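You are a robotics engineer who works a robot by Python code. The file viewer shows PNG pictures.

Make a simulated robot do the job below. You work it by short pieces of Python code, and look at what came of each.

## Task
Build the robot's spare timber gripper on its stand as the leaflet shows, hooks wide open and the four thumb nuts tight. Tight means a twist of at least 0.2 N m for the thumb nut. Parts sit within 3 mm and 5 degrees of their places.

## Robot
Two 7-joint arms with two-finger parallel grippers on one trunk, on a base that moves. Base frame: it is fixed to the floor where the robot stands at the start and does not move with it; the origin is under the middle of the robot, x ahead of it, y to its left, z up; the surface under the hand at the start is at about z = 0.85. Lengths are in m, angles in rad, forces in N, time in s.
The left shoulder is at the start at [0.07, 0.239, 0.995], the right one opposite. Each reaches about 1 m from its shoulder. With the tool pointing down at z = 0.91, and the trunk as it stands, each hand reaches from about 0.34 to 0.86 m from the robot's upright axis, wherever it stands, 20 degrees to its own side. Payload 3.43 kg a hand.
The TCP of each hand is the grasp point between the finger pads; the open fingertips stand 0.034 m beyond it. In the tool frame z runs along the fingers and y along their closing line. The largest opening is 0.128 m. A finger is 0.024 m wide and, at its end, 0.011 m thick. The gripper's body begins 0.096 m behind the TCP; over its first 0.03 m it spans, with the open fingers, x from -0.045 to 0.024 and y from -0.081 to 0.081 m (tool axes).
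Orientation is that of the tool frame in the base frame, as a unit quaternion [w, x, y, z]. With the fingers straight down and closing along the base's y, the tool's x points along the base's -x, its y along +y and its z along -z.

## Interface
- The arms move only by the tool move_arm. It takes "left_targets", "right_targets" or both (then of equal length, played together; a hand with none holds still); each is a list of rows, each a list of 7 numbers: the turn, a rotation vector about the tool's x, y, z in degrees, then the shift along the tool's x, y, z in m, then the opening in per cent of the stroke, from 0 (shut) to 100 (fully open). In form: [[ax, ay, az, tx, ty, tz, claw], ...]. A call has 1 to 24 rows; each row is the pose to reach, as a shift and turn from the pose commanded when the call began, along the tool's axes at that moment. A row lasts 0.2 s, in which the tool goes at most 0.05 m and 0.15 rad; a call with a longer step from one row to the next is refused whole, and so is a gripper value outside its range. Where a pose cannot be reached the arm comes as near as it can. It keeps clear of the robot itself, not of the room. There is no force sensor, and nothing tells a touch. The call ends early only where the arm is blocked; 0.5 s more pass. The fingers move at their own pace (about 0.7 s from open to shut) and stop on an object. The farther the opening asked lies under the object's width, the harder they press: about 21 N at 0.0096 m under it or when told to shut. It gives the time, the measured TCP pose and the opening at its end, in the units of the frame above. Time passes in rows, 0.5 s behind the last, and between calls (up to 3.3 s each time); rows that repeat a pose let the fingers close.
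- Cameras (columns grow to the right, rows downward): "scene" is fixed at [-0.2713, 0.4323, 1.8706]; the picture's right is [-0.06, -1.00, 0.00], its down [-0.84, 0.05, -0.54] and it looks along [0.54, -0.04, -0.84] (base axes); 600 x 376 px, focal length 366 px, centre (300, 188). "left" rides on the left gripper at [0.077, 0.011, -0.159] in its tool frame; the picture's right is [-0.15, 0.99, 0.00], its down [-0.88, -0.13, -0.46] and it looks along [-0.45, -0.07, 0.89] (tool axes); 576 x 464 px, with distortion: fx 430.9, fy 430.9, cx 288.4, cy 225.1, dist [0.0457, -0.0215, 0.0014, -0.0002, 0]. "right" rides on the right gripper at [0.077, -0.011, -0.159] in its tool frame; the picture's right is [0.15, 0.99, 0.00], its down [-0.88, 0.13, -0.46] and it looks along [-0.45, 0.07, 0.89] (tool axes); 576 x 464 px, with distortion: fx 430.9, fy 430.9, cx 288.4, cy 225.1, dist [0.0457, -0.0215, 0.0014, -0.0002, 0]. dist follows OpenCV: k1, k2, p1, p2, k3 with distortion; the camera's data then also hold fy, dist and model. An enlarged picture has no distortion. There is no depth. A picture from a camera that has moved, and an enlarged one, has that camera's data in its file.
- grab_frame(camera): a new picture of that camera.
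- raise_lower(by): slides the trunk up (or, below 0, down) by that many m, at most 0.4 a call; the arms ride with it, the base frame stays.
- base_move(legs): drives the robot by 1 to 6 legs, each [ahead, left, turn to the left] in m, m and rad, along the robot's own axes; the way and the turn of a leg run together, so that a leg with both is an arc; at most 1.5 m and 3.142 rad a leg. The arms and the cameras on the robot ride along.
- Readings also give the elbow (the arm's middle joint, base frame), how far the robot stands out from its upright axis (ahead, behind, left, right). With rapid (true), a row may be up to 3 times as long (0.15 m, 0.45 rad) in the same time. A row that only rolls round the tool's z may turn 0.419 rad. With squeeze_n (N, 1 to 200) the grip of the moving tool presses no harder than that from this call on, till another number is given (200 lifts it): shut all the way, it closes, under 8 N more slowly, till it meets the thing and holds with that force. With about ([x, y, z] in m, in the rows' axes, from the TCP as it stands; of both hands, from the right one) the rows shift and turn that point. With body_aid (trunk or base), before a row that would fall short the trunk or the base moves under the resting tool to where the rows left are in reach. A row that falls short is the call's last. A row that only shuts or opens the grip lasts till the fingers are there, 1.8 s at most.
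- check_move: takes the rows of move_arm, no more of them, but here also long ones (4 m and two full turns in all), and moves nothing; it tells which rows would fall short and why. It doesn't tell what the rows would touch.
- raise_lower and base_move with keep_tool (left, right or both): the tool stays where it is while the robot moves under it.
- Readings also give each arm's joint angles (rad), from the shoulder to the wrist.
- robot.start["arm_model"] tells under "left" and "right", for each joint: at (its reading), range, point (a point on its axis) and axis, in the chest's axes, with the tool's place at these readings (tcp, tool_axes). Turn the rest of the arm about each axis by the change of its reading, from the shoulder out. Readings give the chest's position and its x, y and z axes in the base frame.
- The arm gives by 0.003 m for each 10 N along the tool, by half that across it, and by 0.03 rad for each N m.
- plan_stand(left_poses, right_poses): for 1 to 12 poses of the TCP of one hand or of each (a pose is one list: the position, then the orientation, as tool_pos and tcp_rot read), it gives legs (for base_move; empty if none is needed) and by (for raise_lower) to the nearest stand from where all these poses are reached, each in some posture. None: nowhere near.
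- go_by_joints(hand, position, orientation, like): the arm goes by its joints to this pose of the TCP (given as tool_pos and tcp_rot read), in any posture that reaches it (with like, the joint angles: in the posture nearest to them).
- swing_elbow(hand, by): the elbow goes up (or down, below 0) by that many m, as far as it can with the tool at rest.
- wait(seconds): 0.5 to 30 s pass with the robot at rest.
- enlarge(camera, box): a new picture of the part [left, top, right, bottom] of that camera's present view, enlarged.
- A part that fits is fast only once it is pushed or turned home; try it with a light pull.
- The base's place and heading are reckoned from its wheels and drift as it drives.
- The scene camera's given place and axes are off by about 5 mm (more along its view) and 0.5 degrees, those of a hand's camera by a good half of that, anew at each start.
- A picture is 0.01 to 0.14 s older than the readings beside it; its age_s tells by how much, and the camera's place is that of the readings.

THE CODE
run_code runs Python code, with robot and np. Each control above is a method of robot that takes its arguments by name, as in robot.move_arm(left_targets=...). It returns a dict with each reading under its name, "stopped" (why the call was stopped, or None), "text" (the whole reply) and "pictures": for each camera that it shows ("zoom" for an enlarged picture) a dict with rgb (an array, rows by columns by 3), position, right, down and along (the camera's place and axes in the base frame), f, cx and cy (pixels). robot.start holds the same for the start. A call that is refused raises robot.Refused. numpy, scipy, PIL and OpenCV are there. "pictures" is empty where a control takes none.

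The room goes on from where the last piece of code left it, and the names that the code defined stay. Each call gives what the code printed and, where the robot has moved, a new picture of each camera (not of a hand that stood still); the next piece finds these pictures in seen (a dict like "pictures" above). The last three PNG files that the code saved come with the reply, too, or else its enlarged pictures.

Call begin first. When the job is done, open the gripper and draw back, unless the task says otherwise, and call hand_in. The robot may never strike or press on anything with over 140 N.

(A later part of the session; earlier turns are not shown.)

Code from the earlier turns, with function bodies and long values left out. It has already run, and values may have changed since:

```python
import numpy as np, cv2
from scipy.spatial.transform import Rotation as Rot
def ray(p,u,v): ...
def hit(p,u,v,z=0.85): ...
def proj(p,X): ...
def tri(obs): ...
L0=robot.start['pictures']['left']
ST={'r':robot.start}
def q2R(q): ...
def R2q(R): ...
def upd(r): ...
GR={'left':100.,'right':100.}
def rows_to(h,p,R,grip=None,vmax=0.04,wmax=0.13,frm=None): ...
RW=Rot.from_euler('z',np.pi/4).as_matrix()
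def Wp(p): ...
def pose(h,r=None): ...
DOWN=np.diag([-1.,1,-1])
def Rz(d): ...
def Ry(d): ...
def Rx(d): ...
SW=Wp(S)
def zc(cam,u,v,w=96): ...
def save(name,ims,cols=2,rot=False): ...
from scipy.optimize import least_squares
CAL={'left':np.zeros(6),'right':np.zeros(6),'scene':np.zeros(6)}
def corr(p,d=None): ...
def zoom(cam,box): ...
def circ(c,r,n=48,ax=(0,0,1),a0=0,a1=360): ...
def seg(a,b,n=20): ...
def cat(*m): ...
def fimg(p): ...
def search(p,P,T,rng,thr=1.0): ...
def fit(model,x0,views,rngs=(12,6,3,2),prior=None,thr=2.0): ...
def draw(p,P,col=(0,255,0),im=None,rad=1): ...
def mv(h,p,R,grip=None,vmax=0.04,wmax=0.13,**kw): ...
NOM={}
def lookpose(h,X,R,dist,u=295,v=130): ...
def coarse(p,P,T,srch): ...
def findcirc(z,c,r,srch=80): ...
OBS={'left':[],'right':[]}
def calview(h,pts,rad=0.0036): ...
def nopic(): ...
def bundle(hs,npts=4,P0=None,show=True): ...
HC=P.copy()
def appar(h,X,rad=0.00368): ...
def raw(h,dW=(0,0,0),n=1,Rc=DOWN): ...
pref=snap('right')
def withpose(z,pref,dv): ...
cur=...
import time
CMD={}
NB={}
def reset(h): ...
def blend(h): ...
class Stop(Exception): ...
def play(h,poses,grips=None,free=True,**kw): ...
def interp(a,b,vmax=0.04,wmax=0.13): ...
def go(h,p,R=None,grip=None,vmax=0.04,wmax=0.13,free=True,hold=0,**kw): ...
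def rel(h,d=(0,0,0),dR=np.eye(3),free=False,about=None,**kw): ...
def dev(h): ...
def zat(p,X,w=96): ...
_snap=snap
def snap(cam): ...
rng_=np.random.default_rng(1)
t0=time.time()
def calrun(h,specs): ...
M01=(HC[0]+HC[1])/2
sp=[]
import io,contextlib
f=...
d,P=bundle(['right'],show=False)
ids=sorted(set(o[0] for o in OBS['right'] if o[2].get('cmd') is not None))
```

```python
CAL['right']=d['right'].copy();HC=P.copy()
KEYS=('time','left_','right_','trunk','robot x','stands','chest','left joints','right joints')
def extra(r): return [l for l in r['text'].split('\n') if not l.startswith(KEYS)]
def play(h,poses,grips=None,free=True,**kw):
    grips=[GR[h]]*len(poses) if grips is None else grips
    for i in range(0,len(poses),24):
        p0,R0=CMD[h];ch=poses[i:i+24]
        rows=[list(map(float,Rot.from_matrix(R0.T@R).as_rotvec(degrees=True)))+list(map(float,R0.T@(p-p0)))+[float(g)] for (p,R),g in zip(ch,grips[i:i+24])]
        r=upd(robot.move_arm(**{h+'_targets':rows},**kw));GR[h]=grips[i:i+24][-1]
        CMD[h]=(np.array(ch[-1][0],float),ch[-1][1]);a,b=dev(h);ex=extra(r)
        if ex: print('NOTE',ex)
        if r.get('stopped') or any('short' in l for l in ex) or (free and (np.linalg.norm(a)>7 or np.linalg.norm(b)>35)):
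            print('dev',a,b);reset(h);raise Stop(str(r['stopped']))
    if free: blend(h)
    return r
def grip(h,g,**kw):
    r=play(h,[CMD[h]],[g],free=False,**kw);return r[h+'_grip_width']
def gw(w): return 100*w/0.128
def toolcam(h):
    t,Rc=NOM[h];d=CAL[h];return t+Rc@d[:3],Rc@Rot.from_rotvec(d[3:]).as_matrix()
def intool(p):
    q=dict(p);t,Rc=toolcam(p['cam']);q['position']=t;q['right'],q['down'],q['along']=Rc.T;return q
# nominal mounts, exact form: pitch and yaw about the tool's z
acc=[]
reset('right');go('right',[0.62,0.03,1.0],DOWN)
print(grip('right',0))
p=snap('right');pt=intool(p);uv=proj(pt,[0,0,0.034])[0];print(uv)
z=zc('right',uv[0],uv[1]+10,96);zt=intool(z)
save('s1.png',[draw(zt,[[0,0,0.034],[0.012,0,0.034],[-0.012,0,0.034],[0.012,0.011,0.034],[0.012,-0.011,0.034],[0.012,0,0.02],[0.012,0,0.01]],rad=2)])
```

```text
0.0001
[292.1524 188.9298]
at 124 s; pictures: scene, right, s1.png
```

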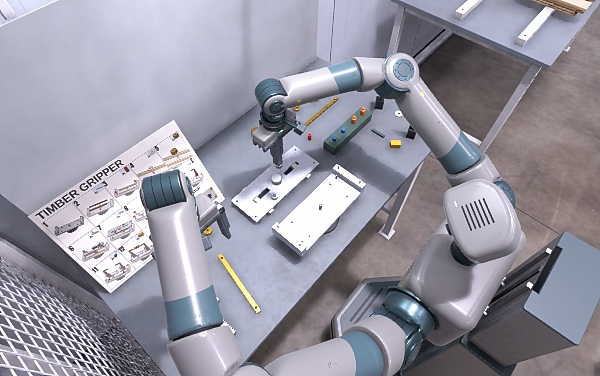

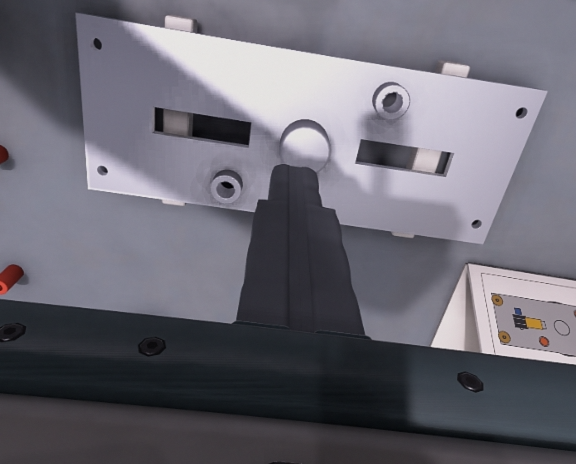

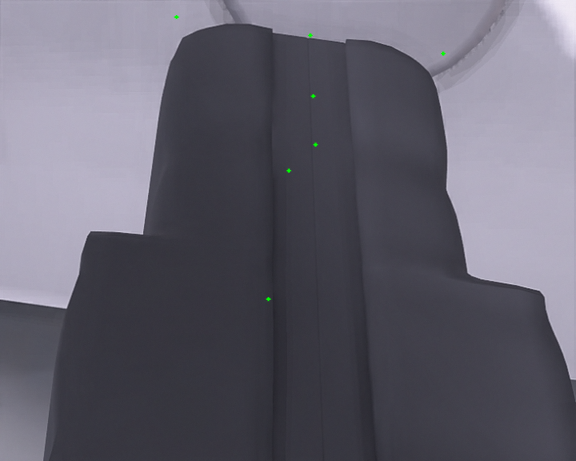

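```python
go('right',[0.52,-0.28,1.12],DOWN,grip=100)
go('left',[0.55,0.20,1.08],DOWN)
print(ST['r']["left joints allow a turn about the tool's z of"])
M23=(HC[2]+HC[3])/2;sp=[];el=[]
for yaw in [0,30,60,90,120,90,60,30,0,-30,-60,-90,-60,-30]:
    sp.append((yaw,rng_.uniform(-8,8),rng_.uniform(-8,8),rng_.uniform(0.30,0.32),HC[3]*0.8+HC[2]*0.2,130))
    sp.append((yaw,rng_.uniform(-8,8),rng_.uniform(-8,8),rng_.uniform(0.34,0.42),M23,rng_.uniform(90,200)))
sp+=[(0,0,0,0.42,HC.mean(0),100),(0,20,0,0.36,M23,130),(0,-20,0,0.36,M23,130),(0,0,20,0.36,M23,130),(0,0,-15,0.36,M23,130),(0,15,0,0.42,HC.mean(0),100)]
for s in sp:
    with contextlib.redirect_stdout(io.StringIO()) as f:
        try: calrun('left',[s])
        except Stop as e: print('STOP',e)
    t=f.getvalue();el.append(ST['r']['stands out'][2])
    if 'STOP' in t or 'NOTE' in t: print(s[:3],t)
    if el[-1]>0.63: print('elbow out');break
print(el);d,P=bundle(['left'],show=False);nopic()
```

```text
[4.014, -2.094]
(0, -3.8751500960522147, 4.2100565207048515) NOTE ['left hand out of reach, approached as far as the arm can: row 3 (row 3: joint 2 at its end (1 is at the shoulder); short by 0.021 m and 0.035 rad)']
dev [-8.5 11.9 16.9] [-18.3  23.    2.1]
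STOP None

(30, -0.7051365913000183, 1.3842932292085024) NOTE ['left hand out of reach, approached as far as the arm can: row 5 (row 5: joint 2 at its end (1 is at the shoulder); short by 0.012 m and 0.105 rad)']
dev [-9.   6.4  8.3] [ -14.1  -24.  -101. ]
STOP None

(30, 3.6235777649979273, -2.159883783863057) NOTE ['left hand out of reach, approached as far as the arm can: row 1 (row 1: joint 2 at its end (1 is at the shoulder); short by 0.026 m and 0.07 rad)']
dev [-28.2  -3.8 -48.9] [ 75.8 -60.7 -89.1]
STOP None

(60, -2.9738576703631647, -2.991234258880997) NOTE ['left hand out of reach, approached as far as the arm can: row 1 (row 1: joint 2 at its end (1 is at the shoulder); short by 0.018 m and 0.017 rad)']
dev [ 16.8  50.8 -47.1] [ 31.3 -49.4   3.2]
STOP None

(90, 1.5518036883801027, 6.683076114734604) NOTE ['left hand out of reach, approached as far as the arm can: row 1 (row 1: joint 1, 2 at its end (1 is at the shoulder); short by 0.03 m and 0.017 rad)']
dev [-33.   39.1 -74.4] [-51.1 -36.5   8.8]
STOP None

(120, -6.76665906399138, -0.18481236663161837) NOTE ['left hand out of reach, approached as far as the arm can: row 1 (row 1: joint 2 at its end (1 is at the shoulder); short by 0.005 m and 0.087 rad)']
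dev [ 6.1 20.3 10.4] [-209.2   26.2 -489. ]
STOP None

(120, -5.876859239251404, 0.0970387604699674) NOTE ['left hand out of reach, approached as far as the arm can: row 1 (row 1: joint 1, 2 at its end (1 is at the shoulder); short by 0.019 m and 0.105 rad)']
dev [-31.2  44.4 -82.5] [-192.6   25.3 -481.2]
STOP None

(90, 7.439483903675772, -1.57382041778372) NOTE ['left hand out of reach, approached as far as the arm can: row 2 (row 2: joint 1, 2 at its end (1 is at the shoulder); short by 0.028 m and 0.017 rad)']
dev [ -4.9  18.4 -20.9] [24.1  5.4  1.6]
STOP None

(60, -6.008634679752323, 3.7374473771792545) NOTE ['left hand out of reach, approached as far as the arm can: row 1 (row 1: joint 1, 2 at its end (1 is at the shoulder); short by 0.006 m and 0.105 rad)']
dev [ 7.2  5.8 29.1] [-226.9  -27.   516.2]
STOP None

(60, -1.7201315837986808, -4.289601944605785) NOTE ['left hand out of reach, approached as far as the arm can: row 1 (row 1: joint 1, 2 at its end (1 is at the shoulder); short by 0.011 m and 0.087 rad)']
dev [ 16.9  10.6 -67.1] [-110.2   83.7  477. ]
STOP None

(30, 7.595085006116628, 2.004183750641708) NOTE ['left hand out of reach, approached as far as the arm can: row 3 (row 3: joint 1, 2 at its end (1 is at the shoulder); short by 0.003 m and 0.122 rad)']
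dev [-7.4 -7.8 16.4] [ -8.7 -50.3 760. ]
STOP None

(0, -4.7807487884053685, 7.811502419523396) NOTE ['left hand out of reach, approached as far as the arm can: row 2 (row 2: joint 2 at its end (1 is at the shoulder); short by 0.009 m and 0.122 rad)']
dev [-18.    4.5  31.9] [-167.4   31.7  422.6]
STOP None

(0, -2.243409176118236, 2.2642174320896533) NOTE ['left hand out of reach, approached as far as the arm can: row 1 (row 1: joint 2 at its end (1 is at the shoulder); short by 0.008 m and 0.087 rad)']
dev [-31.5  -6.5 -21.3] [-64.2   4.9 410.9]
STOP None

(-30, 7.545574615150208, -3.432556339430745) NOTE ['left hand out of reach, approached as far as the arm can: row 1 (row 1: joint 1, 2 at its end (1 is at the shoulder); short by 0.006 m and 0.017 rad)']
dev [-16.4   1.8 -64.6] [-94.9 -58.7   7.7]
STOP None

(-30, 1.6821854284402313, 5.780266956591905) NOTE ['left hand out of reach, approached as far as the arm can: row 4 (row 4: joint 2 at its end (1 is at the shoulder); short by 0.005 m and 0.017 rad)']
dev [-0.5 20.6  9.6] [ -34.5   -1.1 -131.7]
STOP None

(-30, 1.62917516413704, -3.398150364864069) NOTE ['left hand out of reach, approached as far as the arm can: row 1 (row 1: joint 2 at its end (1 is at the shoulder); short by 0.023 m and 0.052 rad)']
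dev [-29.7  -9.5 -73.8] [  88.1  -87.8 -113.6]
STOP None

(0, 0, 0) NOTE ['left hand out of reach, approached as far as the arm can: row 1 (row 1: joint 2 at its end (1 is at the shoulder); short by 0.035 m and 0.122 rad)']
dev [-25.7 150.4 -94.2] [  64.   -15.5 -628.9]
STOP None

(0, 20, 0) NOTE ['left hand out of reach, approached as far as the arm can: row 1 (row 1: joint 2 at its end (1 is at the shoulder); short by 0.014 m and 0.105 rad)']
dev [-82.3   9.8 -23.6] [ -47.7 -354.2 -625.5]
STOP None

(0, 0, 20) NOTE ['left hand out of reach, approached as far as the arm can: row 2 (row 2: joint 2 at its end (1 is at the shoulder); short by 0.02 m and 0.105 rad)']
dev [-46.   46.2  -0.6] [-245.6 -248.9  -46.6]
STOP None

(0, 15, 0) NOTE ['left hand out of reach, approached as far as the arm can: row 2 (row 2: joint 2 at its end (1 is at the shoulder); short by 0.026 m and 0.052 rad)']
dev [-58.  150.4 -49.1] [-207.7 -206.6   30.6]
STOP None

[0.521, 0.55, 0.521, 0.522, 0.524, 0.519, 0.523, 0.523, 0.524, 0.522, 0.542, 0.523, 0.524, 0.524, 0.525, 0.529, 0.519, 0.521, 0.544, 0.523, 0.551, 0.574, 0.534, 0.545, 0.537, 0.574, 0.519, 0.521, 0.521, 0.52, 0.564, 0.514, 0.58, 0.525]
code15:17: RuntimeWarning: invalid value encountered in sqrt
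  d,P=un(s.x);J=s.jac;sig=np.sqrt((s.fun**2).sum()/(len(s.fun)-len(s.x)));sd=np.sqrt(np.diag(np.linalg.pinv(J.T@J)))*sig
rms mm 0.6270020116189319 {'left': array([ -7.0358,  -1.9394,   4.9907,  -5.6834,   8.7518, -11.7209])} sd [1.5923 1.5588 2.1893 4.4272 4.4449 7.0782]
[[-10.4799 -10.5054   5.768 ]
 [  0.6693  -0.0968   0.8675]
 [  0.6653   0.1813   0.8745]
 [  0.5829   0.181    0.8741]]
at 167 s; pictures: scene, right, left
```

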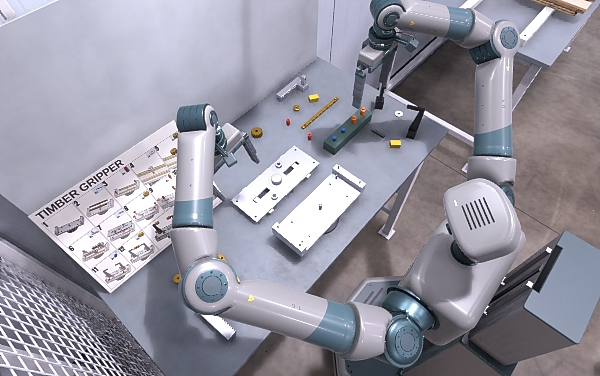

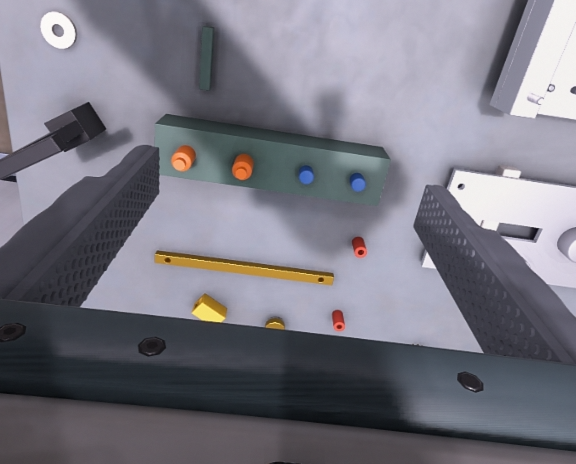

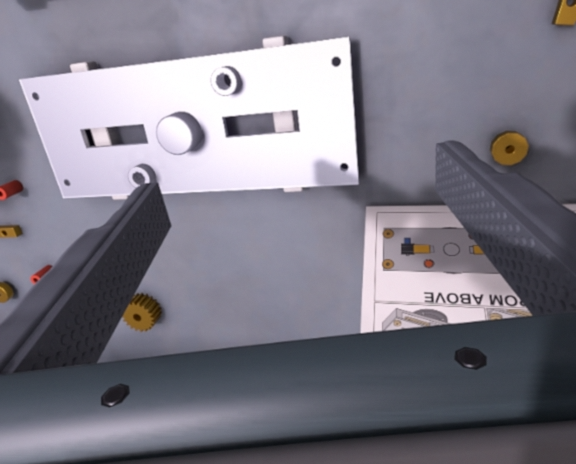

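```python
AM=robot.start['arm_model']
def fk(h,q,r=None,allpts=False):
    r=r or ST['r'];m=AM[h];T=np.eye(4);pts=[]
    for i in range(7):
        a=np.array(m['axis'][i]);a=a/np.linalg.norm(a);c=np.array(m['point'][i]);pts.append(T[:3,:3]@c+T[:3,3])
        M=np.eye(4);M[:3,:3]=Rot.from_rotvec(a*(q[i]-m['at'][i])).as_matrix();M[:3,3]=c-M[:3,:3]@c;T=T@M
    p=T[:3,:3]@m['tcp']+T[:3,3];R=T[:3,:3]@np.array(m['tool_axes']).T
    C=RW.T@np.array(r['chest axes']).T;c0=RW.T@np.array(r['chest position'])
    if allpts: return np.array(pts+[p])@C.T+c0
    return C@p+c0,C@R
for h in ('left','right'):
    q=ST['r'][h+'_joint angles'];print(h,q,fk(h,q),pose(h));print(fk(h,q,allpts=True))
def ik(h,p,R,q0,w=0.02):
    lo,hi=np.array(AM[h]['range']).T;q0=np.clip(q0,lo+.06,hi-.06)
    def res(q):
        a,b=fk(h,q);return np.concatenate([(a-p)*10,Rot.from_matrix(b@R.T).as_rotvec()*2,w*(q-q0)])
    s=least_squares(res,q0,bounds=(lo+.05,hi-.05));return s.x,np.linalg.norm(s.fun[:6])
q,e=ik('left',np.array([0.5,0.25,1.15]),DOWN,np.array([2.3,0.3,1.8,1.4,0.8,1.7,1.9]));print(q,e,fk('left',q,allpts=True))
# fence position
pl=snap('left');print(hit(Wp(L0),528,0),hit(SW,110,305),hit(SW,165,373))
r=robot.enlarge(camera='scene',box=[0,180,300,376])
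```

```text
left [-1.044, 2.555, 1.524, 1.353, 2.14, -1.775, 0.878] (array([0.6209, 0.1845, 1.0705]), array([[-0.9987, -0.0073, -0.0511],
       [ 0.0033,  0.9788, -0.2051],
       [ 0.0515, -0.205 , -0.9774]])) (array([0.6266, 0.1856, 1.0683]), array([[-0.9985, -0.0089, -0.0535],
       [ 0.0024,  0.9781, -0.208 ],
       [ 0.0542, -0.2078, -0.9767]]))
[[0.0709 0.161  0.9941]
 [0.0714 0.2372 0.9942]
 [0.1644 0.3076 1.0482]
 [0.3978 0.4445 1.1816]
 [0.4863 0.3926 1.2278]
 [0.633  0.2329 1.3012]
 [0.6301 0.2216 1.2475]
 [0.6209 0.1845 1.0705]]
right [2.436, 0.745, -1.85, 1.628, -0.93, 1.857, -2.26] (array([ 0.514 , -0.2829,  1.1216]), array([[-1.    ,  0.0011,  0.0046],
       [ 0.0011,  1.    ,  0.001 ],
       [-0.0046,  0.001 , -1.    ]])) (array([ 0.5187, -0.282 ,  1.1191]), array([[-1.    ,  0.0014,  0.0037],
       [ 0.0014,  1.    , -0.0015],
       [-0.0037, -0.0015, -1.    ]]))
[[ 0.0685 -0.1655  0.9934]
 [ 0.068  -0.2417  0.9932]
 [ 0.1288 -0.3293  1.0649]
 [ 0.2912 -0.5111  1.2426]
 [ 0.3734 -0.4524  1.2921]
 [ 0.513  -0.2832  1.3576]
 [ 0.5132 -0.2831  1.3026]
 [ 0.514  -0.2829  1.1216]]
[ 2.8352 -0.3514  2.5156  1.5638  0.5017  1.5833  2.5676] 0.19193960022408577 [[0.0709 0.161  0.9941]
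 [0.0714 0.2372 0.9943]
 [0.1076 0.1925 1.1092]
 [0.2193 0.1059 1.3757]
 [0.3187 0.1528 1.4   ]
 [0.5109 0.2767 1.3895]
 [0.5094 0.2732 1.3347]
 [0.5046 0.2614 1.1541]]
[0.8237 0.2008 0.85  ] [0.6873 0.6356 0.85  ] [0.438  0.6398 0.85  ]
at 167 s; pictures: 492_zoom.png
```

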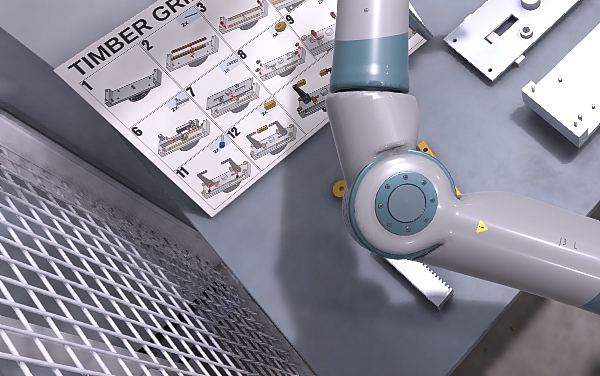

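```python
q0=np.array(ST['r']['left_joint angles'])
for guess in ([2.4,0.5,-1.85,1.6,-0.9,1.8,-2.2],[2.4,0.5,-1.85,1.6,2.2,-1.8,0.9]):
    q,e=ik('left',np.array([0.5,0.25,1.15]),DOWN,np.array(guess));print(q,e,fk('left',q,allpts=True)[[3,5,7]])
    for t in np.linspace(0,1,9):
        P_=fk('left',q0+(q-q0)*t,allpts=True);print('  ',round(t,2),P_[3],P_[5],P_[7])
```

```text
[ 2.4851  0.702  -1.8439  1.6111 -0.8651  1.877  -2.2098] 2.606401660119895e-05 [[0.2924 0.4878 1.2644]
 [0.4999 0.25   1.386 ]
 [0.5    0.25   1.15  ]]
   0.0 [0.3978 0.4445 1.1816] [0.633  0.2329 1.3012] [0.6209 0.1845 1.0705]
   0.12 [0.2638 0.5281 1.2451] [0.5402 0.3964 1.389 ] [0.6995 0.4009 1.2149]
   0.25 [0.1363 0.5976 1.219 ] [0.4228 0.5649 1.3957] [0.6437 0.6336 1.3489]
   0.38 [0.0687 0.6452 1.1291] [0.3475 0.6885 1.3156] [0.5621 0.7651 1.377 ]
   0.5 [0.0857 0.665  1.0311] [0.3654 0.728  1.2106] [0.5609 0.7393 1.3423]
   0.62 [0.1694 0.6554 0.9836] [0.4547 0.6721 1.1644] [0.5981 0.5574 1.3127]
   0.75 [0.2677 0.6186 1.0187] [0.5373 0.5421 1.208 ] [0.578  0.3168 1.2653]
   0.88 [0.3216 0.5604 1.127 ] [0.552  0.3841 1.3008] [0.524  0.1894 1.1705]
   1.0 [0.2924 0.4878 1.2644] [0.4999 0.25   1.386 ] [0.5  0.25 1.15]
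[ 2.4861  0.7016 -1.8456  1.6112  2.2772 -1.8759  0.9313] 2.9061267630386848e-05 [[0.2922 0.4877 1.2647]
 [0.5    0.25   1.386 ]
 [0.5    0.25   1.15  ]]
   0.0 [0.3978 0.4445 1.1816] [0.633  0.2329 1.3012] [0.6209 0.1845 1.0705]
   0.12 [0.2638 0.5281 1.2451] [0.5402 0.3965 1.389 ] [0.5734 0.3737 1.1564]
   0.25 [0.1362 0.5976 1.2189] [0.4228 0.5651 1.3956] [0.4803 0.5297 1.1694]
   0.38 [0.0687 0.6452 1.129 ] [0.3476 0.6886 1.3153] [0.4171 0.6095 1.1041]
   0.5 [0.0858 0.6651 1.031 ] [0.3656 0.728  1.2103] [0.4272 0.5974 1.0236]
   0.62 [0.1695 0.6554 0.9835] [0.4549 0.672  1.1642] [0.4829 0.5114 0.9935]
   0.75 [0.2678 0.6186 1.0188] [0.5376 0.542  1.2079] [0.5258 0.3941 1.0243]
   0.88 [0.3216 0.5603 1.1272] [0.5522 0.3839 1.3008] [0.5281 0.2951 1.0834]
   1.0 [0.2922 0.4877 1.2647] [0.5   0.25  1.386] [0.5  0.25 1.15]
at 167 s; pictures: none, as the robot has not moved
```

```python
print(hit(SW,545,66),hit(SW,387,236,0),hit(SW,470,172,0))
r=upd(robot.raise_lower(by=0.1))
r=upd(robot.base_move(legs=[[-0.22,0,0],[0,-0.28,0]]));print(r['text']);print(pose('left'),pose('right'))
```

```text
[ 0.175  -1.1369  0.85  ] [ 0.3316 -0.4884  0.    ] [ 0.1891 -1.197   0.    ]
time: 172.4
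left_tool_pos: [0.3539, 0.2193, 1.1688]
left_tcp_rot: [0.015, -0.38, 0.919, -0.107]
left_grip_width: 0.1281
left_joint angles: [-1.049, 2.557, 1.538, 1.349, 2.135, -1.784, 0.881]
left_elbow: [0.0079, 0.2474, 1.2784]
right_tool_pos: [0.6076, -0.1891, 1.2194]
right_tcp_rot: [0.001, -0.38, 0.925, 0.0]
right_grip_width: 0.1278
right_joint angles: [2.447, 0.744, -1.864, 1.627, -0.923, 1.852, -2.265]
right_elbow: [0.6065, -0.5081, 1.3487]
trunk travel left (down, up): [-0.573, 0.367]
robot x, y, heading: [0.0427, -0.352, 0.774]
stands out: [0.694, 0.299, 0.523, 0.59]
chest position: [0.045, -0.3514, 1.0918]
chest axes: [[0.7149, 0.6992, -0.004], [-0.6992, 0.7149, 0.0009], [0.0034, 0.0022, 1.0]]
(array([ 0.4053, -0.0952,  1.1688]), array([[-0.9985, -0.0044, -0.054 ],
       [ 0.0069,  0.9781, -0.2079],
       [ 0.0537, -0.2079, -0.9767]])) (array([ 0.2959, -0.5634,  1.2194]), array([[-1.    ,  0.0058,  0.0018],
       [ 0.0058,  1.    , -0.0008],
       [-0.0018, -0.0008, -1.    ]]))
at 172 s; pictures: scene, right, left
```

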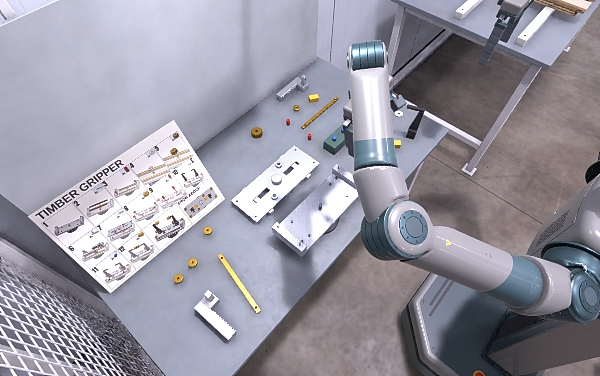

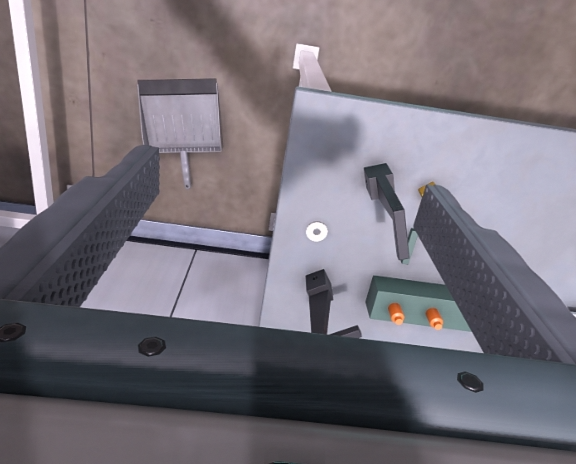

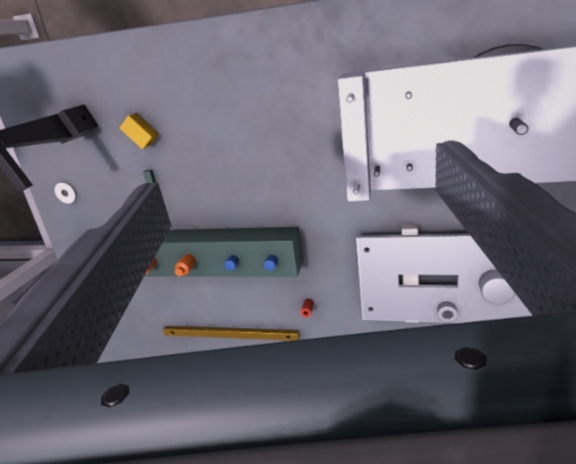

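```python
def gj(h,p,R,like):
    r=upd(robot.go_by_joints(hand=h,position=[float(x) for x in RW@np.array(p)],orientation=R2q(RW@R),like=[float(x) for x in like]));CMD[h]=(np.array(p,float),R);NB[h]=2;print(extra(r),r[h+'_joint angles'],dev(h));return r
r=gj('left',[0.30,-0.03,1.24],DOWN,[2.486,0.70,-1.845,1.61,2.277,-1.876,0.93]);print(r['text'])
```

```text
[] [2.423, 0.695, -1.787, 1.583, 2.229, -1.897, 0.937] (array([-0.9,  0.4,  0.8]), array([ 2.6,  1.1, -1.4]))
time: 182.8
left_tool_pos: [0.2324, 0.1906, 1.2408]
left_tcp_rot: [-0.001, -0.382, 0.924, 0.001]
left_grip_width: 0.1281
left_joint angles: [2.423, 0.695, -1.787, 1.583, 2.229, -1.897, 0.937]
left_elbow: [-0.0819, 0.2079, 1.3527]
right_tool_pos: [0.606, -0.1875, 1.2211]
right_tcp_rot: [0.001, -0.38, 0.925, -0.001]
right_grip_width: 0.1278
right_joint angles: [2.445, 0.742, -1.866, 1.625, -0.923, 1.852, -2.267]
right_elbow: [0.6046, -0.5085, 1.3451]
trunk travel left (down, up): [-0.573, 0.367]
robot x, y, heading: [0.0426, -0.3519, 0.774]
stands out: [0.575, 0.299, 0.569, 0.588]
chest position: [0.0445, -0.3502, 1.0926]
chest axes: [[0.7147, 0.6995, -0.0034], [-0.6995, 0.7147, 0.0001], [0.0025, 0.0023, 1.0]]
at 183 s; pictures: scene, left
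```

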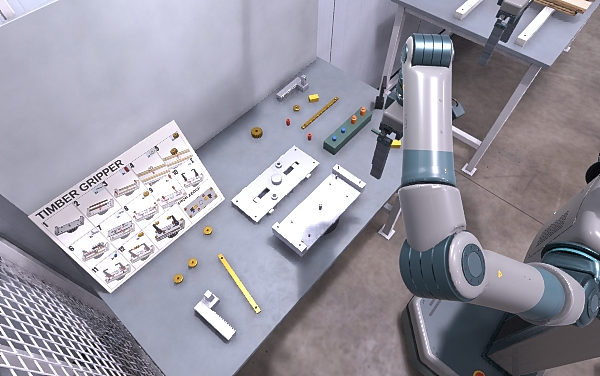

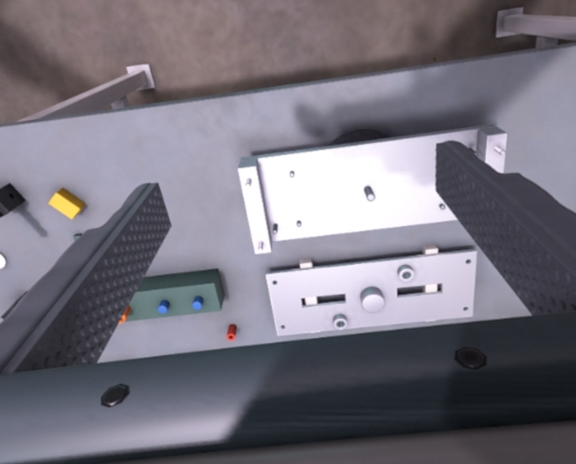

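```python
pl=snap('left');print(hit(pl,510,22,0),hit(pl,140,75,0))
r=upd(robot.base_move(legs=[[0,0.28,0.011],[0.29,0,0]]));print(extra(r),r['robot x, y, heading'])
r=upd(robot.raise_lower(by=-0.1));print(r['text'])
for h in ('left','right'): reset(h)
print(pose('left'),pose('right'))
```

```text
[0.3697 0.6136 0.    ] [ 0.3498 -0.4951  0.    ]
[] [0.0469, 0.0548, 0.788]
time: 189.2
left_tool_pos: [0.2362, 0.5998, 1.1411]
left_tcp_rot: [-0.001, -0.387, 0.922, 0.002]
left_grip_width: 0.1281
left_joint angles: [2.419, 0.695, -1.782, 1.583, 2.227, -1.901, 0.939]
left_elbow: [-0.0776, 0.6171, 1.2506]
right_tool_pos: [0.6142, 0.2253, 1.1217]
right_tcp_rot: [0.001, -0.386, 0.923, -0.001]
right_grip_width: 0.1278
right_joint angles: [2.449, 0.742, -1.866, 1.625, -0.923, 1.852, -2.267]
right_elbow: [0.6178, -0.0992, 1.2444]
trunk travel left (down, up): [-0.473, 0.467]
robot x, y, heading: [0.0468, 0.0548, 0.788]
stands out: [0.574, 0.299, 0.569, 0.588]
chest position: [0.0534, 0.0573, 0.9932]
chest axes: [[0.707, 0.7072, -0.0034], [-0.7072, 0.707, 0.0001], [0.0024, 0.0023, 1.0]]
(array([0.5911, 0.2571, 1.1411]), array([[-1.    , -0.0094, -0.0003],
       [-0.0094,  0.9999,  0.0045],
       [ 0.0003,  0.0045, -1.    ]])) (array([ 0.5936, -0.275 ,  1.1217]), array([[-1.    , -0.0068,  0.0011],
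       [-0.0068,  1.    , -0.0026],
       [-0.0011, -0.0026, -1.    ]]))
at 189 s; pictures: scene, right, left
```

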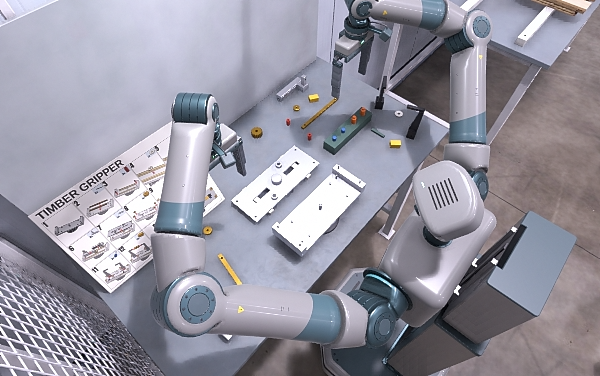

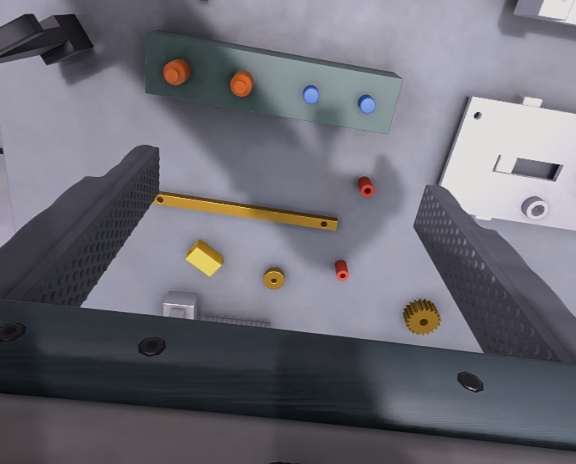

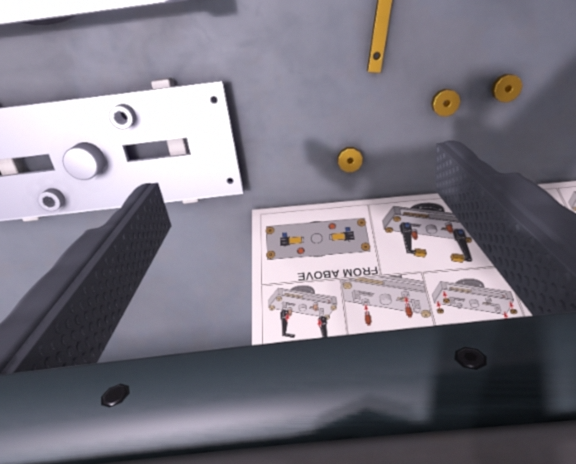

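```python
OBS['left']=[]
p=snap('left');HC[3]=hit(p,214,100,0.872);HC[2]=hit(p,230,181,0.872);print(HC)
M23=(HC[2]+HC[3])/2;sp=[];el=[]
for yaw in [0,30,60,90,120,150,120,90,60,30,0,-30,-60,-90,-60,-30]:
    sp.append((yaw,rng_.uniform(-8,8),rng_.uniform(-8,8),rng_.uniform(0.30,0.32),HC[3]*0.8+HC[2]*0.2,130))
    sp.append((yaw,rng_.uniform(-8,8),rng_.uniform(-8,8),rng_.uniform(0.34,0.42),M23,rng_.uniform(90,200)))
sp+=[(0,20,0,0.36,M23,130),(0,-20,0,0.36,M23,130),(0,0,20,0.36,M23,130),(0,0,-15,0.36,M23,130),(0,0,0,0.30,M23,130)]
for s in sp:
    with contextlib.redirect_stdout(io.StringIO()) as f:
        try: calrun('left',[s])
        except Stop as e: print('STOP',e)
    t=f.getvalue();el.append(ST['r']['stands out'][2])
    if 'STOP' in t or 'NOTE' in t: print(s[:3],t);break
    if el[-1]>0.62: print('elbow out');break
print(max(el),len(OBS['left']));d,P=bundle(['left'],show=False);nopic()
```

```text
[[ 0.5792 -0.0966  0.8706]
 [ 0.6634 -0.0976  0.8705]
 [ 0.6693  0.184   0.872 ]
 [ 0.5852  0.1854  0.872 ]]
(150, -3.770564333882792, -3.386752181634151) NOTE ['left hand out of reach, approached as far as the arm can: row 3 (row 3: joint 3, 7 at its end (1 is at the shoulder); short by 0.01 m and 0.07 rad)']
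dev [  6.8 -10.3  42.7] [   6.6  -22.1 -272.8]
STOP None

0.529 19
rms mm 0.3870983777948581 {'left': array([  0.0098,   0.7646,  -0.1043,   4.0275, -18.0338,  12.7995])} sd [1.0732 1.123  1.5881 2.8851 3.2231 4.3805]
[[  8.3668   4.2173 -16.638 ]
 [  2.2067  -0.6943   4.0031]
 [  0.6692   0.1771   0.8712]
 [  0.5846   0.18     0.8718]]
at 204 s; pictures: scene, left
```

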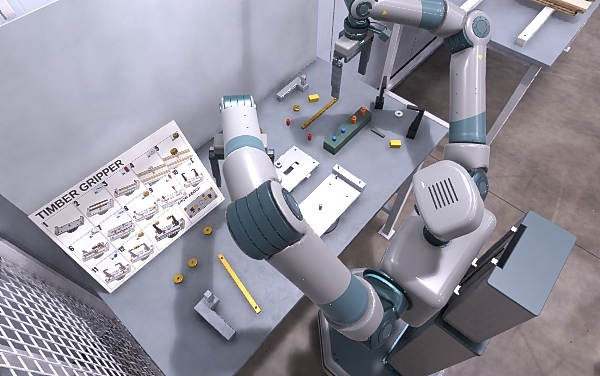

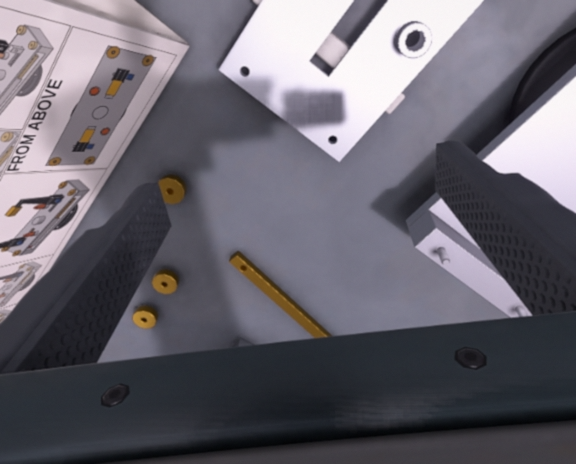

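```python
HC[2]=P[2];HC[3]=P[3]
sp2=sp[12:]+[(-120,0,0,0.33,M23,130),(-150,0,0,0.33,M23,130),(-90,0,0,0.30,HC[3],130),(0,0,0,0.33,M23,130)]
for s in sp2:
    with contextlib.redirect_stdout(io.StringIO()) as f:
        try: calrun('left',[s])
        except Stop as e: print('STOP',e)
    t=f.getvalue();el.append(ST['r']['stands out'][2])
    if 'STOP' in t or 'NOTE' in t: print(s[:3],t);break
    if el[-1]>0.62: print('elbow out');break
print(max(el),len(OBS['left']));d,P=bundle(['left'],show=False)
CAL['left']=d['left'].copy();HL=P.copy()
print(grip('left',0))
p=snap('left');pt=intool(p);uv=proj(pt,[0,0,0.034])[0];print(uv)
z=zc('left',uv[0],uv[1]+10,96);zt=intool(z)
save('s1.png',[draw(zt,[[0,0,0.034],[0.012,0,0.034],[-0.012,0,0.034],[0.012,0.011,0.034],[0.012,-0.011,0.034],[0.012,0,0.02],[0.012,0,0.01]],rad=2)])
```

```text
elbow out
0.625 42
rms mm 0.6774966342281592 {'left': array([-2.3643,  2.1243, -1.2325,  6.0785, -8.8523,  3.8386])} sd [1.2204 1.215  1.9118 3.1792 3.6904 4.5689]
[[14.9093 -1.0965 -2.261 ]
 [ 1.4315 -1.7422 -0.9027]
 [ 0.6697  0.1779  0.8713]
 [ 0.5847  0.1798  0.8716]]
0.0002
[296.2594 182.9211]
at 223 s; pictures: scene, left, s1.png
```

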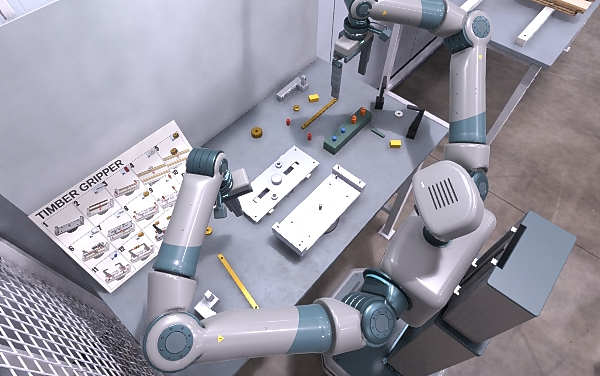

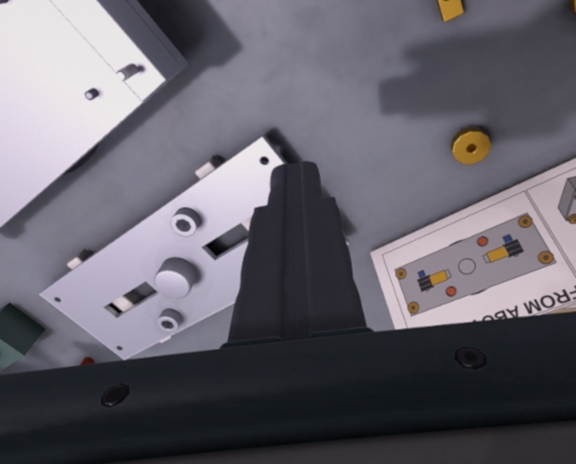

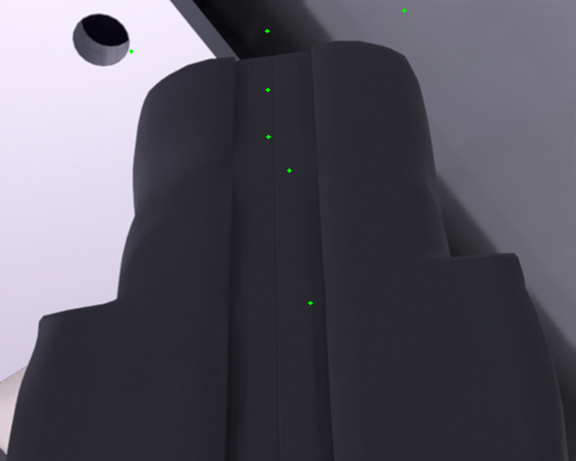

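```python
r=upd(robot.swing_elbow(hand='left',by=0.08));print(r['stands out'],r['left_elbow'],dev('left'))
r=robot.grab_frame(camera='left');print(r.keys())
for h in ('left','right'):
    for rr in (robot.start,robot.grab_frame(camera=h)):
        if h+'_tool_pos' not in rr: continue
        p=Wp(rr['pictures'][h]);t,R=pose(h,rr);print(h,R.T@(p['position']-t),Rot.from_matrix(R.T@np.stack([p['right'],p['down'],p['along']],1)).as_euler('ZYZ',degrees=True))
```

```text
[0.575, 0.299, 0.61, 0.588] [-0.1342, 0.6067, 1.2526] (array([ 1.3,  1. , -0.8]), array([-4.3,  2. ,  1.4]))
dict_keys(['stopped', 'text', 'taken', 'pictures'])
left [ 0.0765  0.0116 -0.1585] [-171.6047   27.0486  -89.9169]
right [ 0.0784 -0.0133 -0.1582] [171.5408  27.0939 -90.0905]
at 224 s; pictures: scene
```

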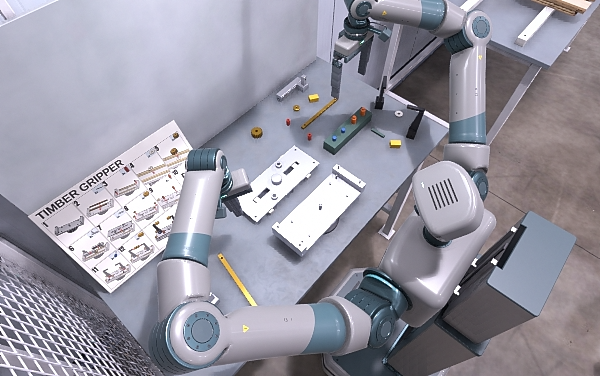

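```python
seen_=set();T_=[];E_=[]
for vid,k,z,uv in OBS['left']:
    if vid in seen_: continue
    seen_.add(vid);p,R=z['cmd'];T_.append(R.T@(z['raw'][0]-p));E_.append(Rot.from_matrix(R.T@z['raw'][1]).as_euler('ZYZ',degrees=True))
print(np.mean(T_,0),np.std(T_,0),np.mean(E_,0),np.std(E_,0))
for h,s in (('left',1),('right',-1)):
    NOM[h]=(np.array([0.077,s*0.0114,-0.159]),Rot.from_euler('ZYZ',[-s*171.57,27.06,-90],degrees=True).as_matrix())
FZ={'left':[],'right':[]}
go('left',[0.52,0.30,1.02],DOWN)
go('right',[0.60,-0.25,1.05],DOWN)
for h in ('left','right'):
    for g in (100,60,20,0):
        w=grip(h,g);upd(robot.wait(seconds=0.5));w=ST['r'][h+'_grip_width'];p=snap(h);pt=intool(p)
        for s in ((1,-1) if g>20 else (0,)):
            uv=proj(pt,[0,s*w/2,0.022])[0];z=zc(h,uv[0],uv[1],130);z['w']=w;FZ[h].append(z)
    grip(h,100)
def fmodel(w,xh=0.012,zt=0.034):
    m=[]
    for s in (1,-1):
        m+=[seg([-xh,s*w/2,zt],[xh,s*w/2,zt],12),seg([-xh,s*w/2,zt],[-xh,s*w/2,0.0],14),seg([xh,s*w/2,zt],[xh,s*w/2,0.0],14)]
    return cat(*m)
save('s1.png',[draw(intool(z),fmodel(z['w'])[0]) for z in [FZ['left'][0],FZ['left'][4],FZ['right'][1],FZ['right'][4]]])
print(ST['r']['stands out'])
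```

```text
[ 0.0771  0.0113 -0.1591] [0.0011 0.001  0.0008] [-171.4652   27.115   -90.0776] [0.3143 0.1184 0.3043]
[0.581, 0.299, 0.645, 0.59]
at 240 s; pictures: scene, right, left, s1.png
```

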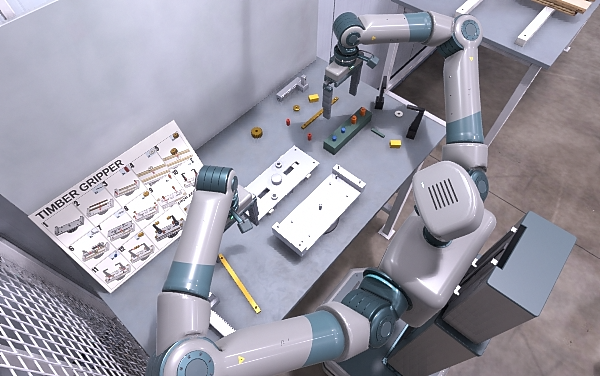

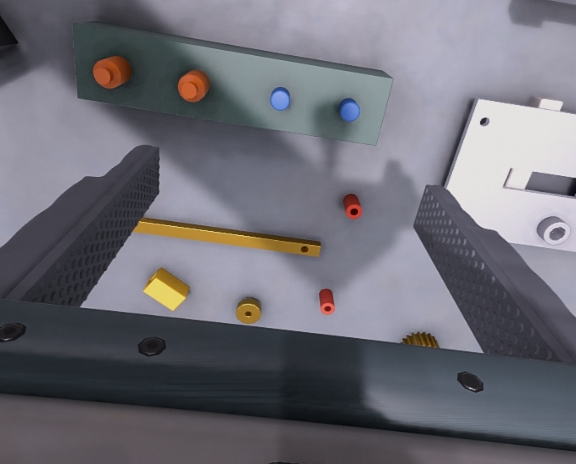

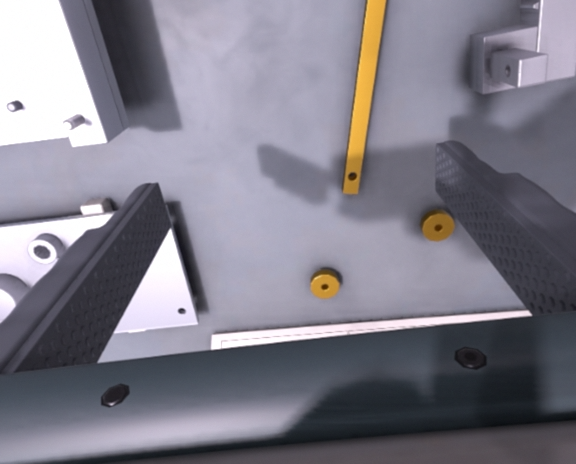

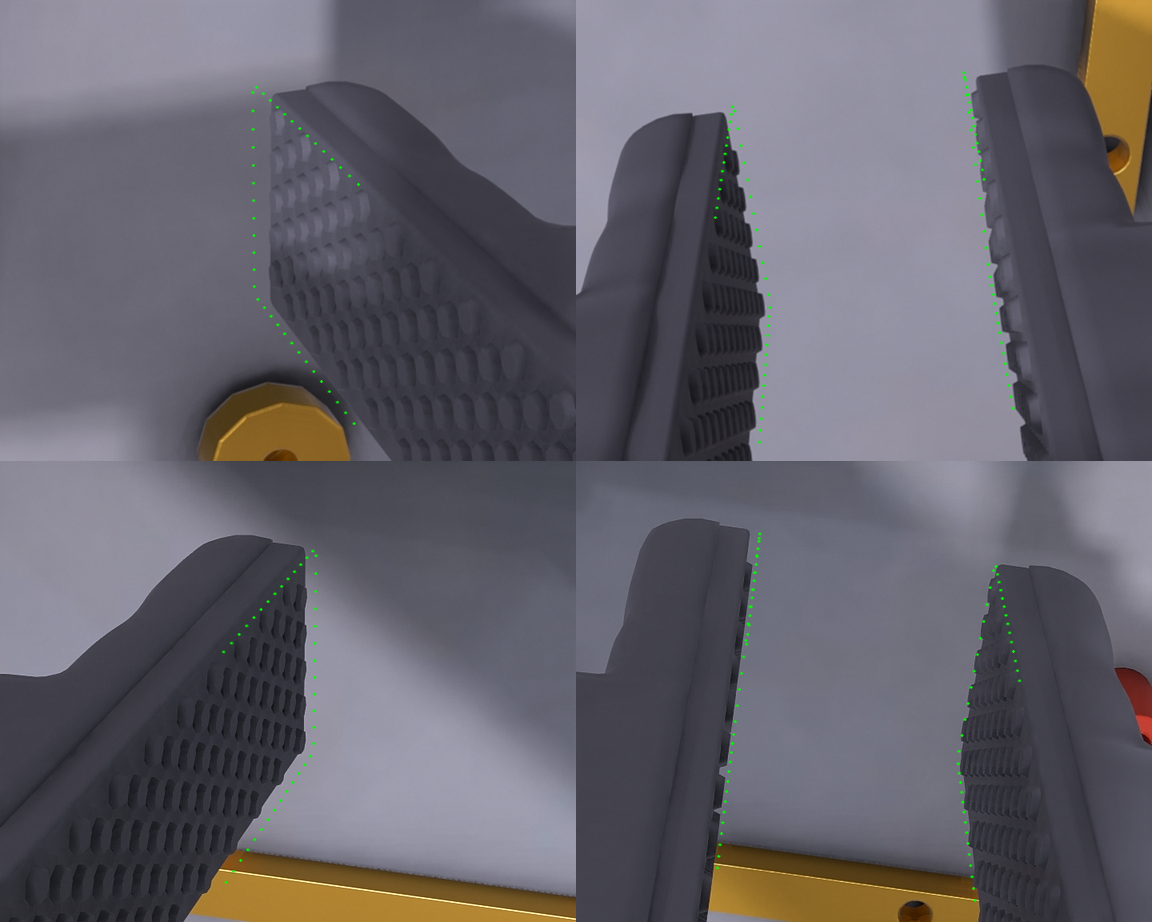

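```python
r=upd(robot.swing_elbow(hand='left',by=0.15));print(r['stands out'],RW.T@r['left_elbow'],r['left_joint angles'],dev('left'))
def crop(z,X,s=40,k=4,P=None):
    u,v=proj(z,X)[0];u=int(np.clip(u,s,z['rgb'].shape[1]-s));v=int(np.clip(v,s,z['rgb'].shape[0]-s))
    q=dict(z);q.pop('fl',None);q.pop('gx',None);q['rgb']=cv2.resize(z['rgb'][v-s:v+s,u-s:u+s],None,fx=k,fy=k,interpolation=cv2.INTER_CUBIC);q['f']=z['f']*k;q['cx']=(z['cx']-(u-s))*k;q['cy']=(z['cy']-(v-s))*k
    return q
CR=[]
for h in ('left','right'):
    for i,s in ((0,1),(1,-1),(4,1),(4,-1),(5,0)):
        z=FZ[h][i];q=crop(intool(z),[0.012,s*z['w']/2,0.034],40,3);q['s']=s;CR.append(q)
save('s1.png',[np.clip(q['rgb']*1.5,0,255).astype(np.uint8) for q in CR],cols=5)
```

```text
[0.581, 0.299, 0.596, 0.591] [0.2597 0.513  1.3059] [2.871, 0.726, -2.553, 2.042, 2.37, -1.36, 0.759] (array([ 1.3, -0.4,  0.7]), array([ 2.2, -0.7,  4.7]))
at 241 s; pictures: scene, s1.png
```

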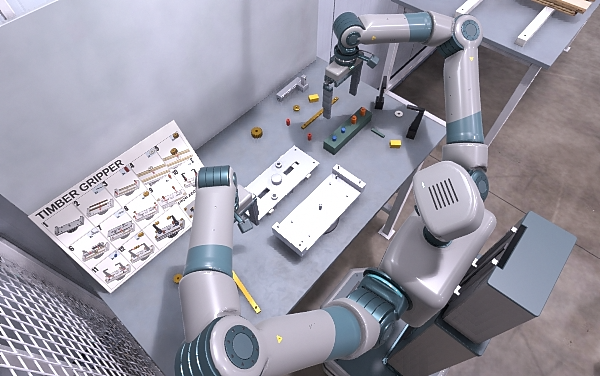

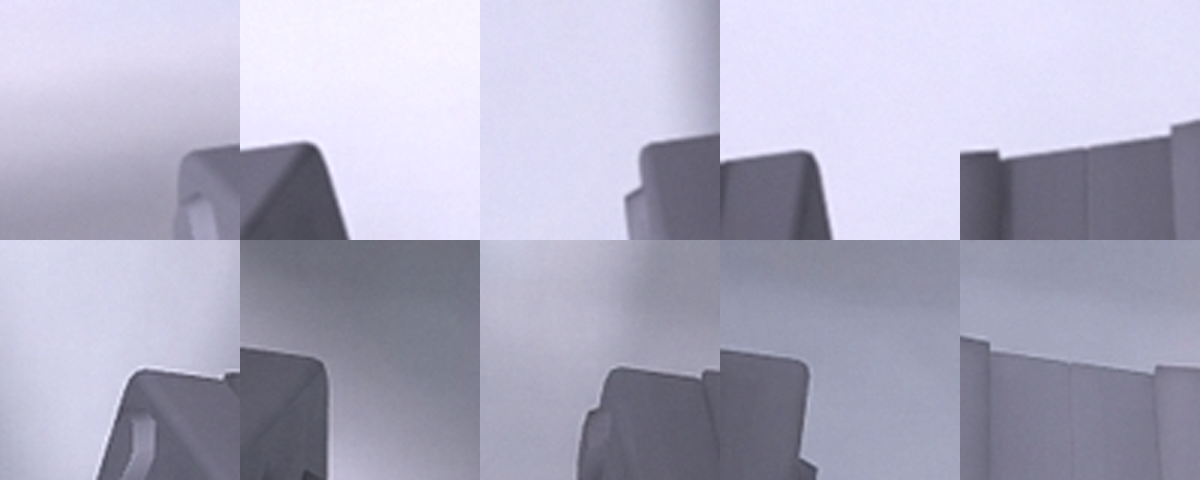

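```python
picks=[(181,152),(75,140),(160,144),(95,149),(128,148),(133,128),(86,118),(129,126),(90,120),(110,123)]
def res(x):
    d={'left':x[:6],'right':x[6:12]};P={'left':x[12:24].reshape(4,3),'right':x[24:36].reshape(4,3)};e,dz=x[36:38];r=[]
    for h in d:
        for vid,k,z,uv in OBS[h]:
            q=corr(z,d[h]);dep=(P[h][k]-q['position'])@q['along'];r+=list((proj(q,P[h][k])[0]-uv)/z['f']*dep*1e3/1.0)
    for q,uv in zip(CR,picks):
        h=q['cam'];t,Rc=NOM[h];qq=dict(q);qq['position']=t+Rc@d[h][:3];qq['right'],qq['down'],qq['along']=(Rc@Rot.from_rotvec(d[h][3:]).as_matrix()).T
        r+=list((proj(qq,[0.012,q['s']*(q['w']/2+e),0.034+dz])[0]-uv)/q['f']*200/0.1)
    r+=[dz/0.0005]+list(x[:3]/0.004)+list(x[6:9]/0.004)+list(x[3:6]/0.005)+list(x[9:12]/0.005)+list((x[12:18]-HC[:2].ravel())/0.01)
    return np.array(r)
HR=np.array([[0.5792,-0.0966,0.8706],[0.6634,-0.0976,0.8705],[0.6654,0.1798,0.8725],[0.582,0.1808,0.8728]])
s=least_squares(res,np.concatenate([CAL['left'],CAL['right'],HC.ravel(),HR.ravel(),[0.0005,0]]),x_scale=1e-3)
sd=np.sqrt(np.diag(np.linalg.pinv(s.jac.T@s.jac)))
print(s.x[:12]*1e3,sd[:12]*1e3,s.x[36:]*1e3,s.x[12:36].reshape(-1,3));print(s.fun[-39:-19]*0.1,np.std(s.fun[:-39]))
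CAL['left']=s.x[:6].copy();CAL['right']=s.x[6:12].copy();nopic()
```

```text
[-3.3193  0.1545  1.704   2.7966 -4.321  -1.9532 -0.9263 -0.8614 -5.8091 -0.3777 -3.5268  1.6257] [0.3088 0.4694 0.4823 1.9262 1.4191 1.0125 0.2075 0.3716 0.4774 1.245  0.8756 0.9337] [ 0.8457 -0.0138] [[ 0.5792 -0.0966  0.8706]
 [ 0.6642 -0.099   0.8722]
 [ 0.6693  0.1785  0.8704]
 [ 0.585   0.1798  0.8706]
 [ 0.5793 -0.0967  0.8707]
 [ 0.6634 -0.0976  0.8706]
 [ 0.6655  0.1799  0.8721]
 [ 0.582   0.1808  0.8725]]
[ 0.0284 -0.0019  0.0052  0.0312 -0.1175  0.0376  0.0857 -0.0285  0.0101 -0.0396  0.0211  0.0272  0.0441 -0.0068  0.1068 -0.0058 -0.1079  0.0166
 -0.0155 -0.0393] 0.7060188946620418
at 241 s; pictures: none, as the robot has not moved
```

```python
R=Rz(90)@Ry(-30)@DOWN
go('left',[0.50,0.30,1.05],R);pa=snap('left');print(ST['r']['stands out'])
go('left',[0.50,0.42,1.05],R);pb=snap('left');print(ST['r']['stands out'],ST['r']['left_joint angles'])
save('s1.png',[pa,pb])
```

```text
[0.581, 0.299, 0.545, 0.59]
[0.581, 0.299, 0.639, 0.59] [2.759, 0.878, -2.311, 2.096, 1.955, -1.922, 2.442]
at 246 s; pictures: scene, left, s1.png
```

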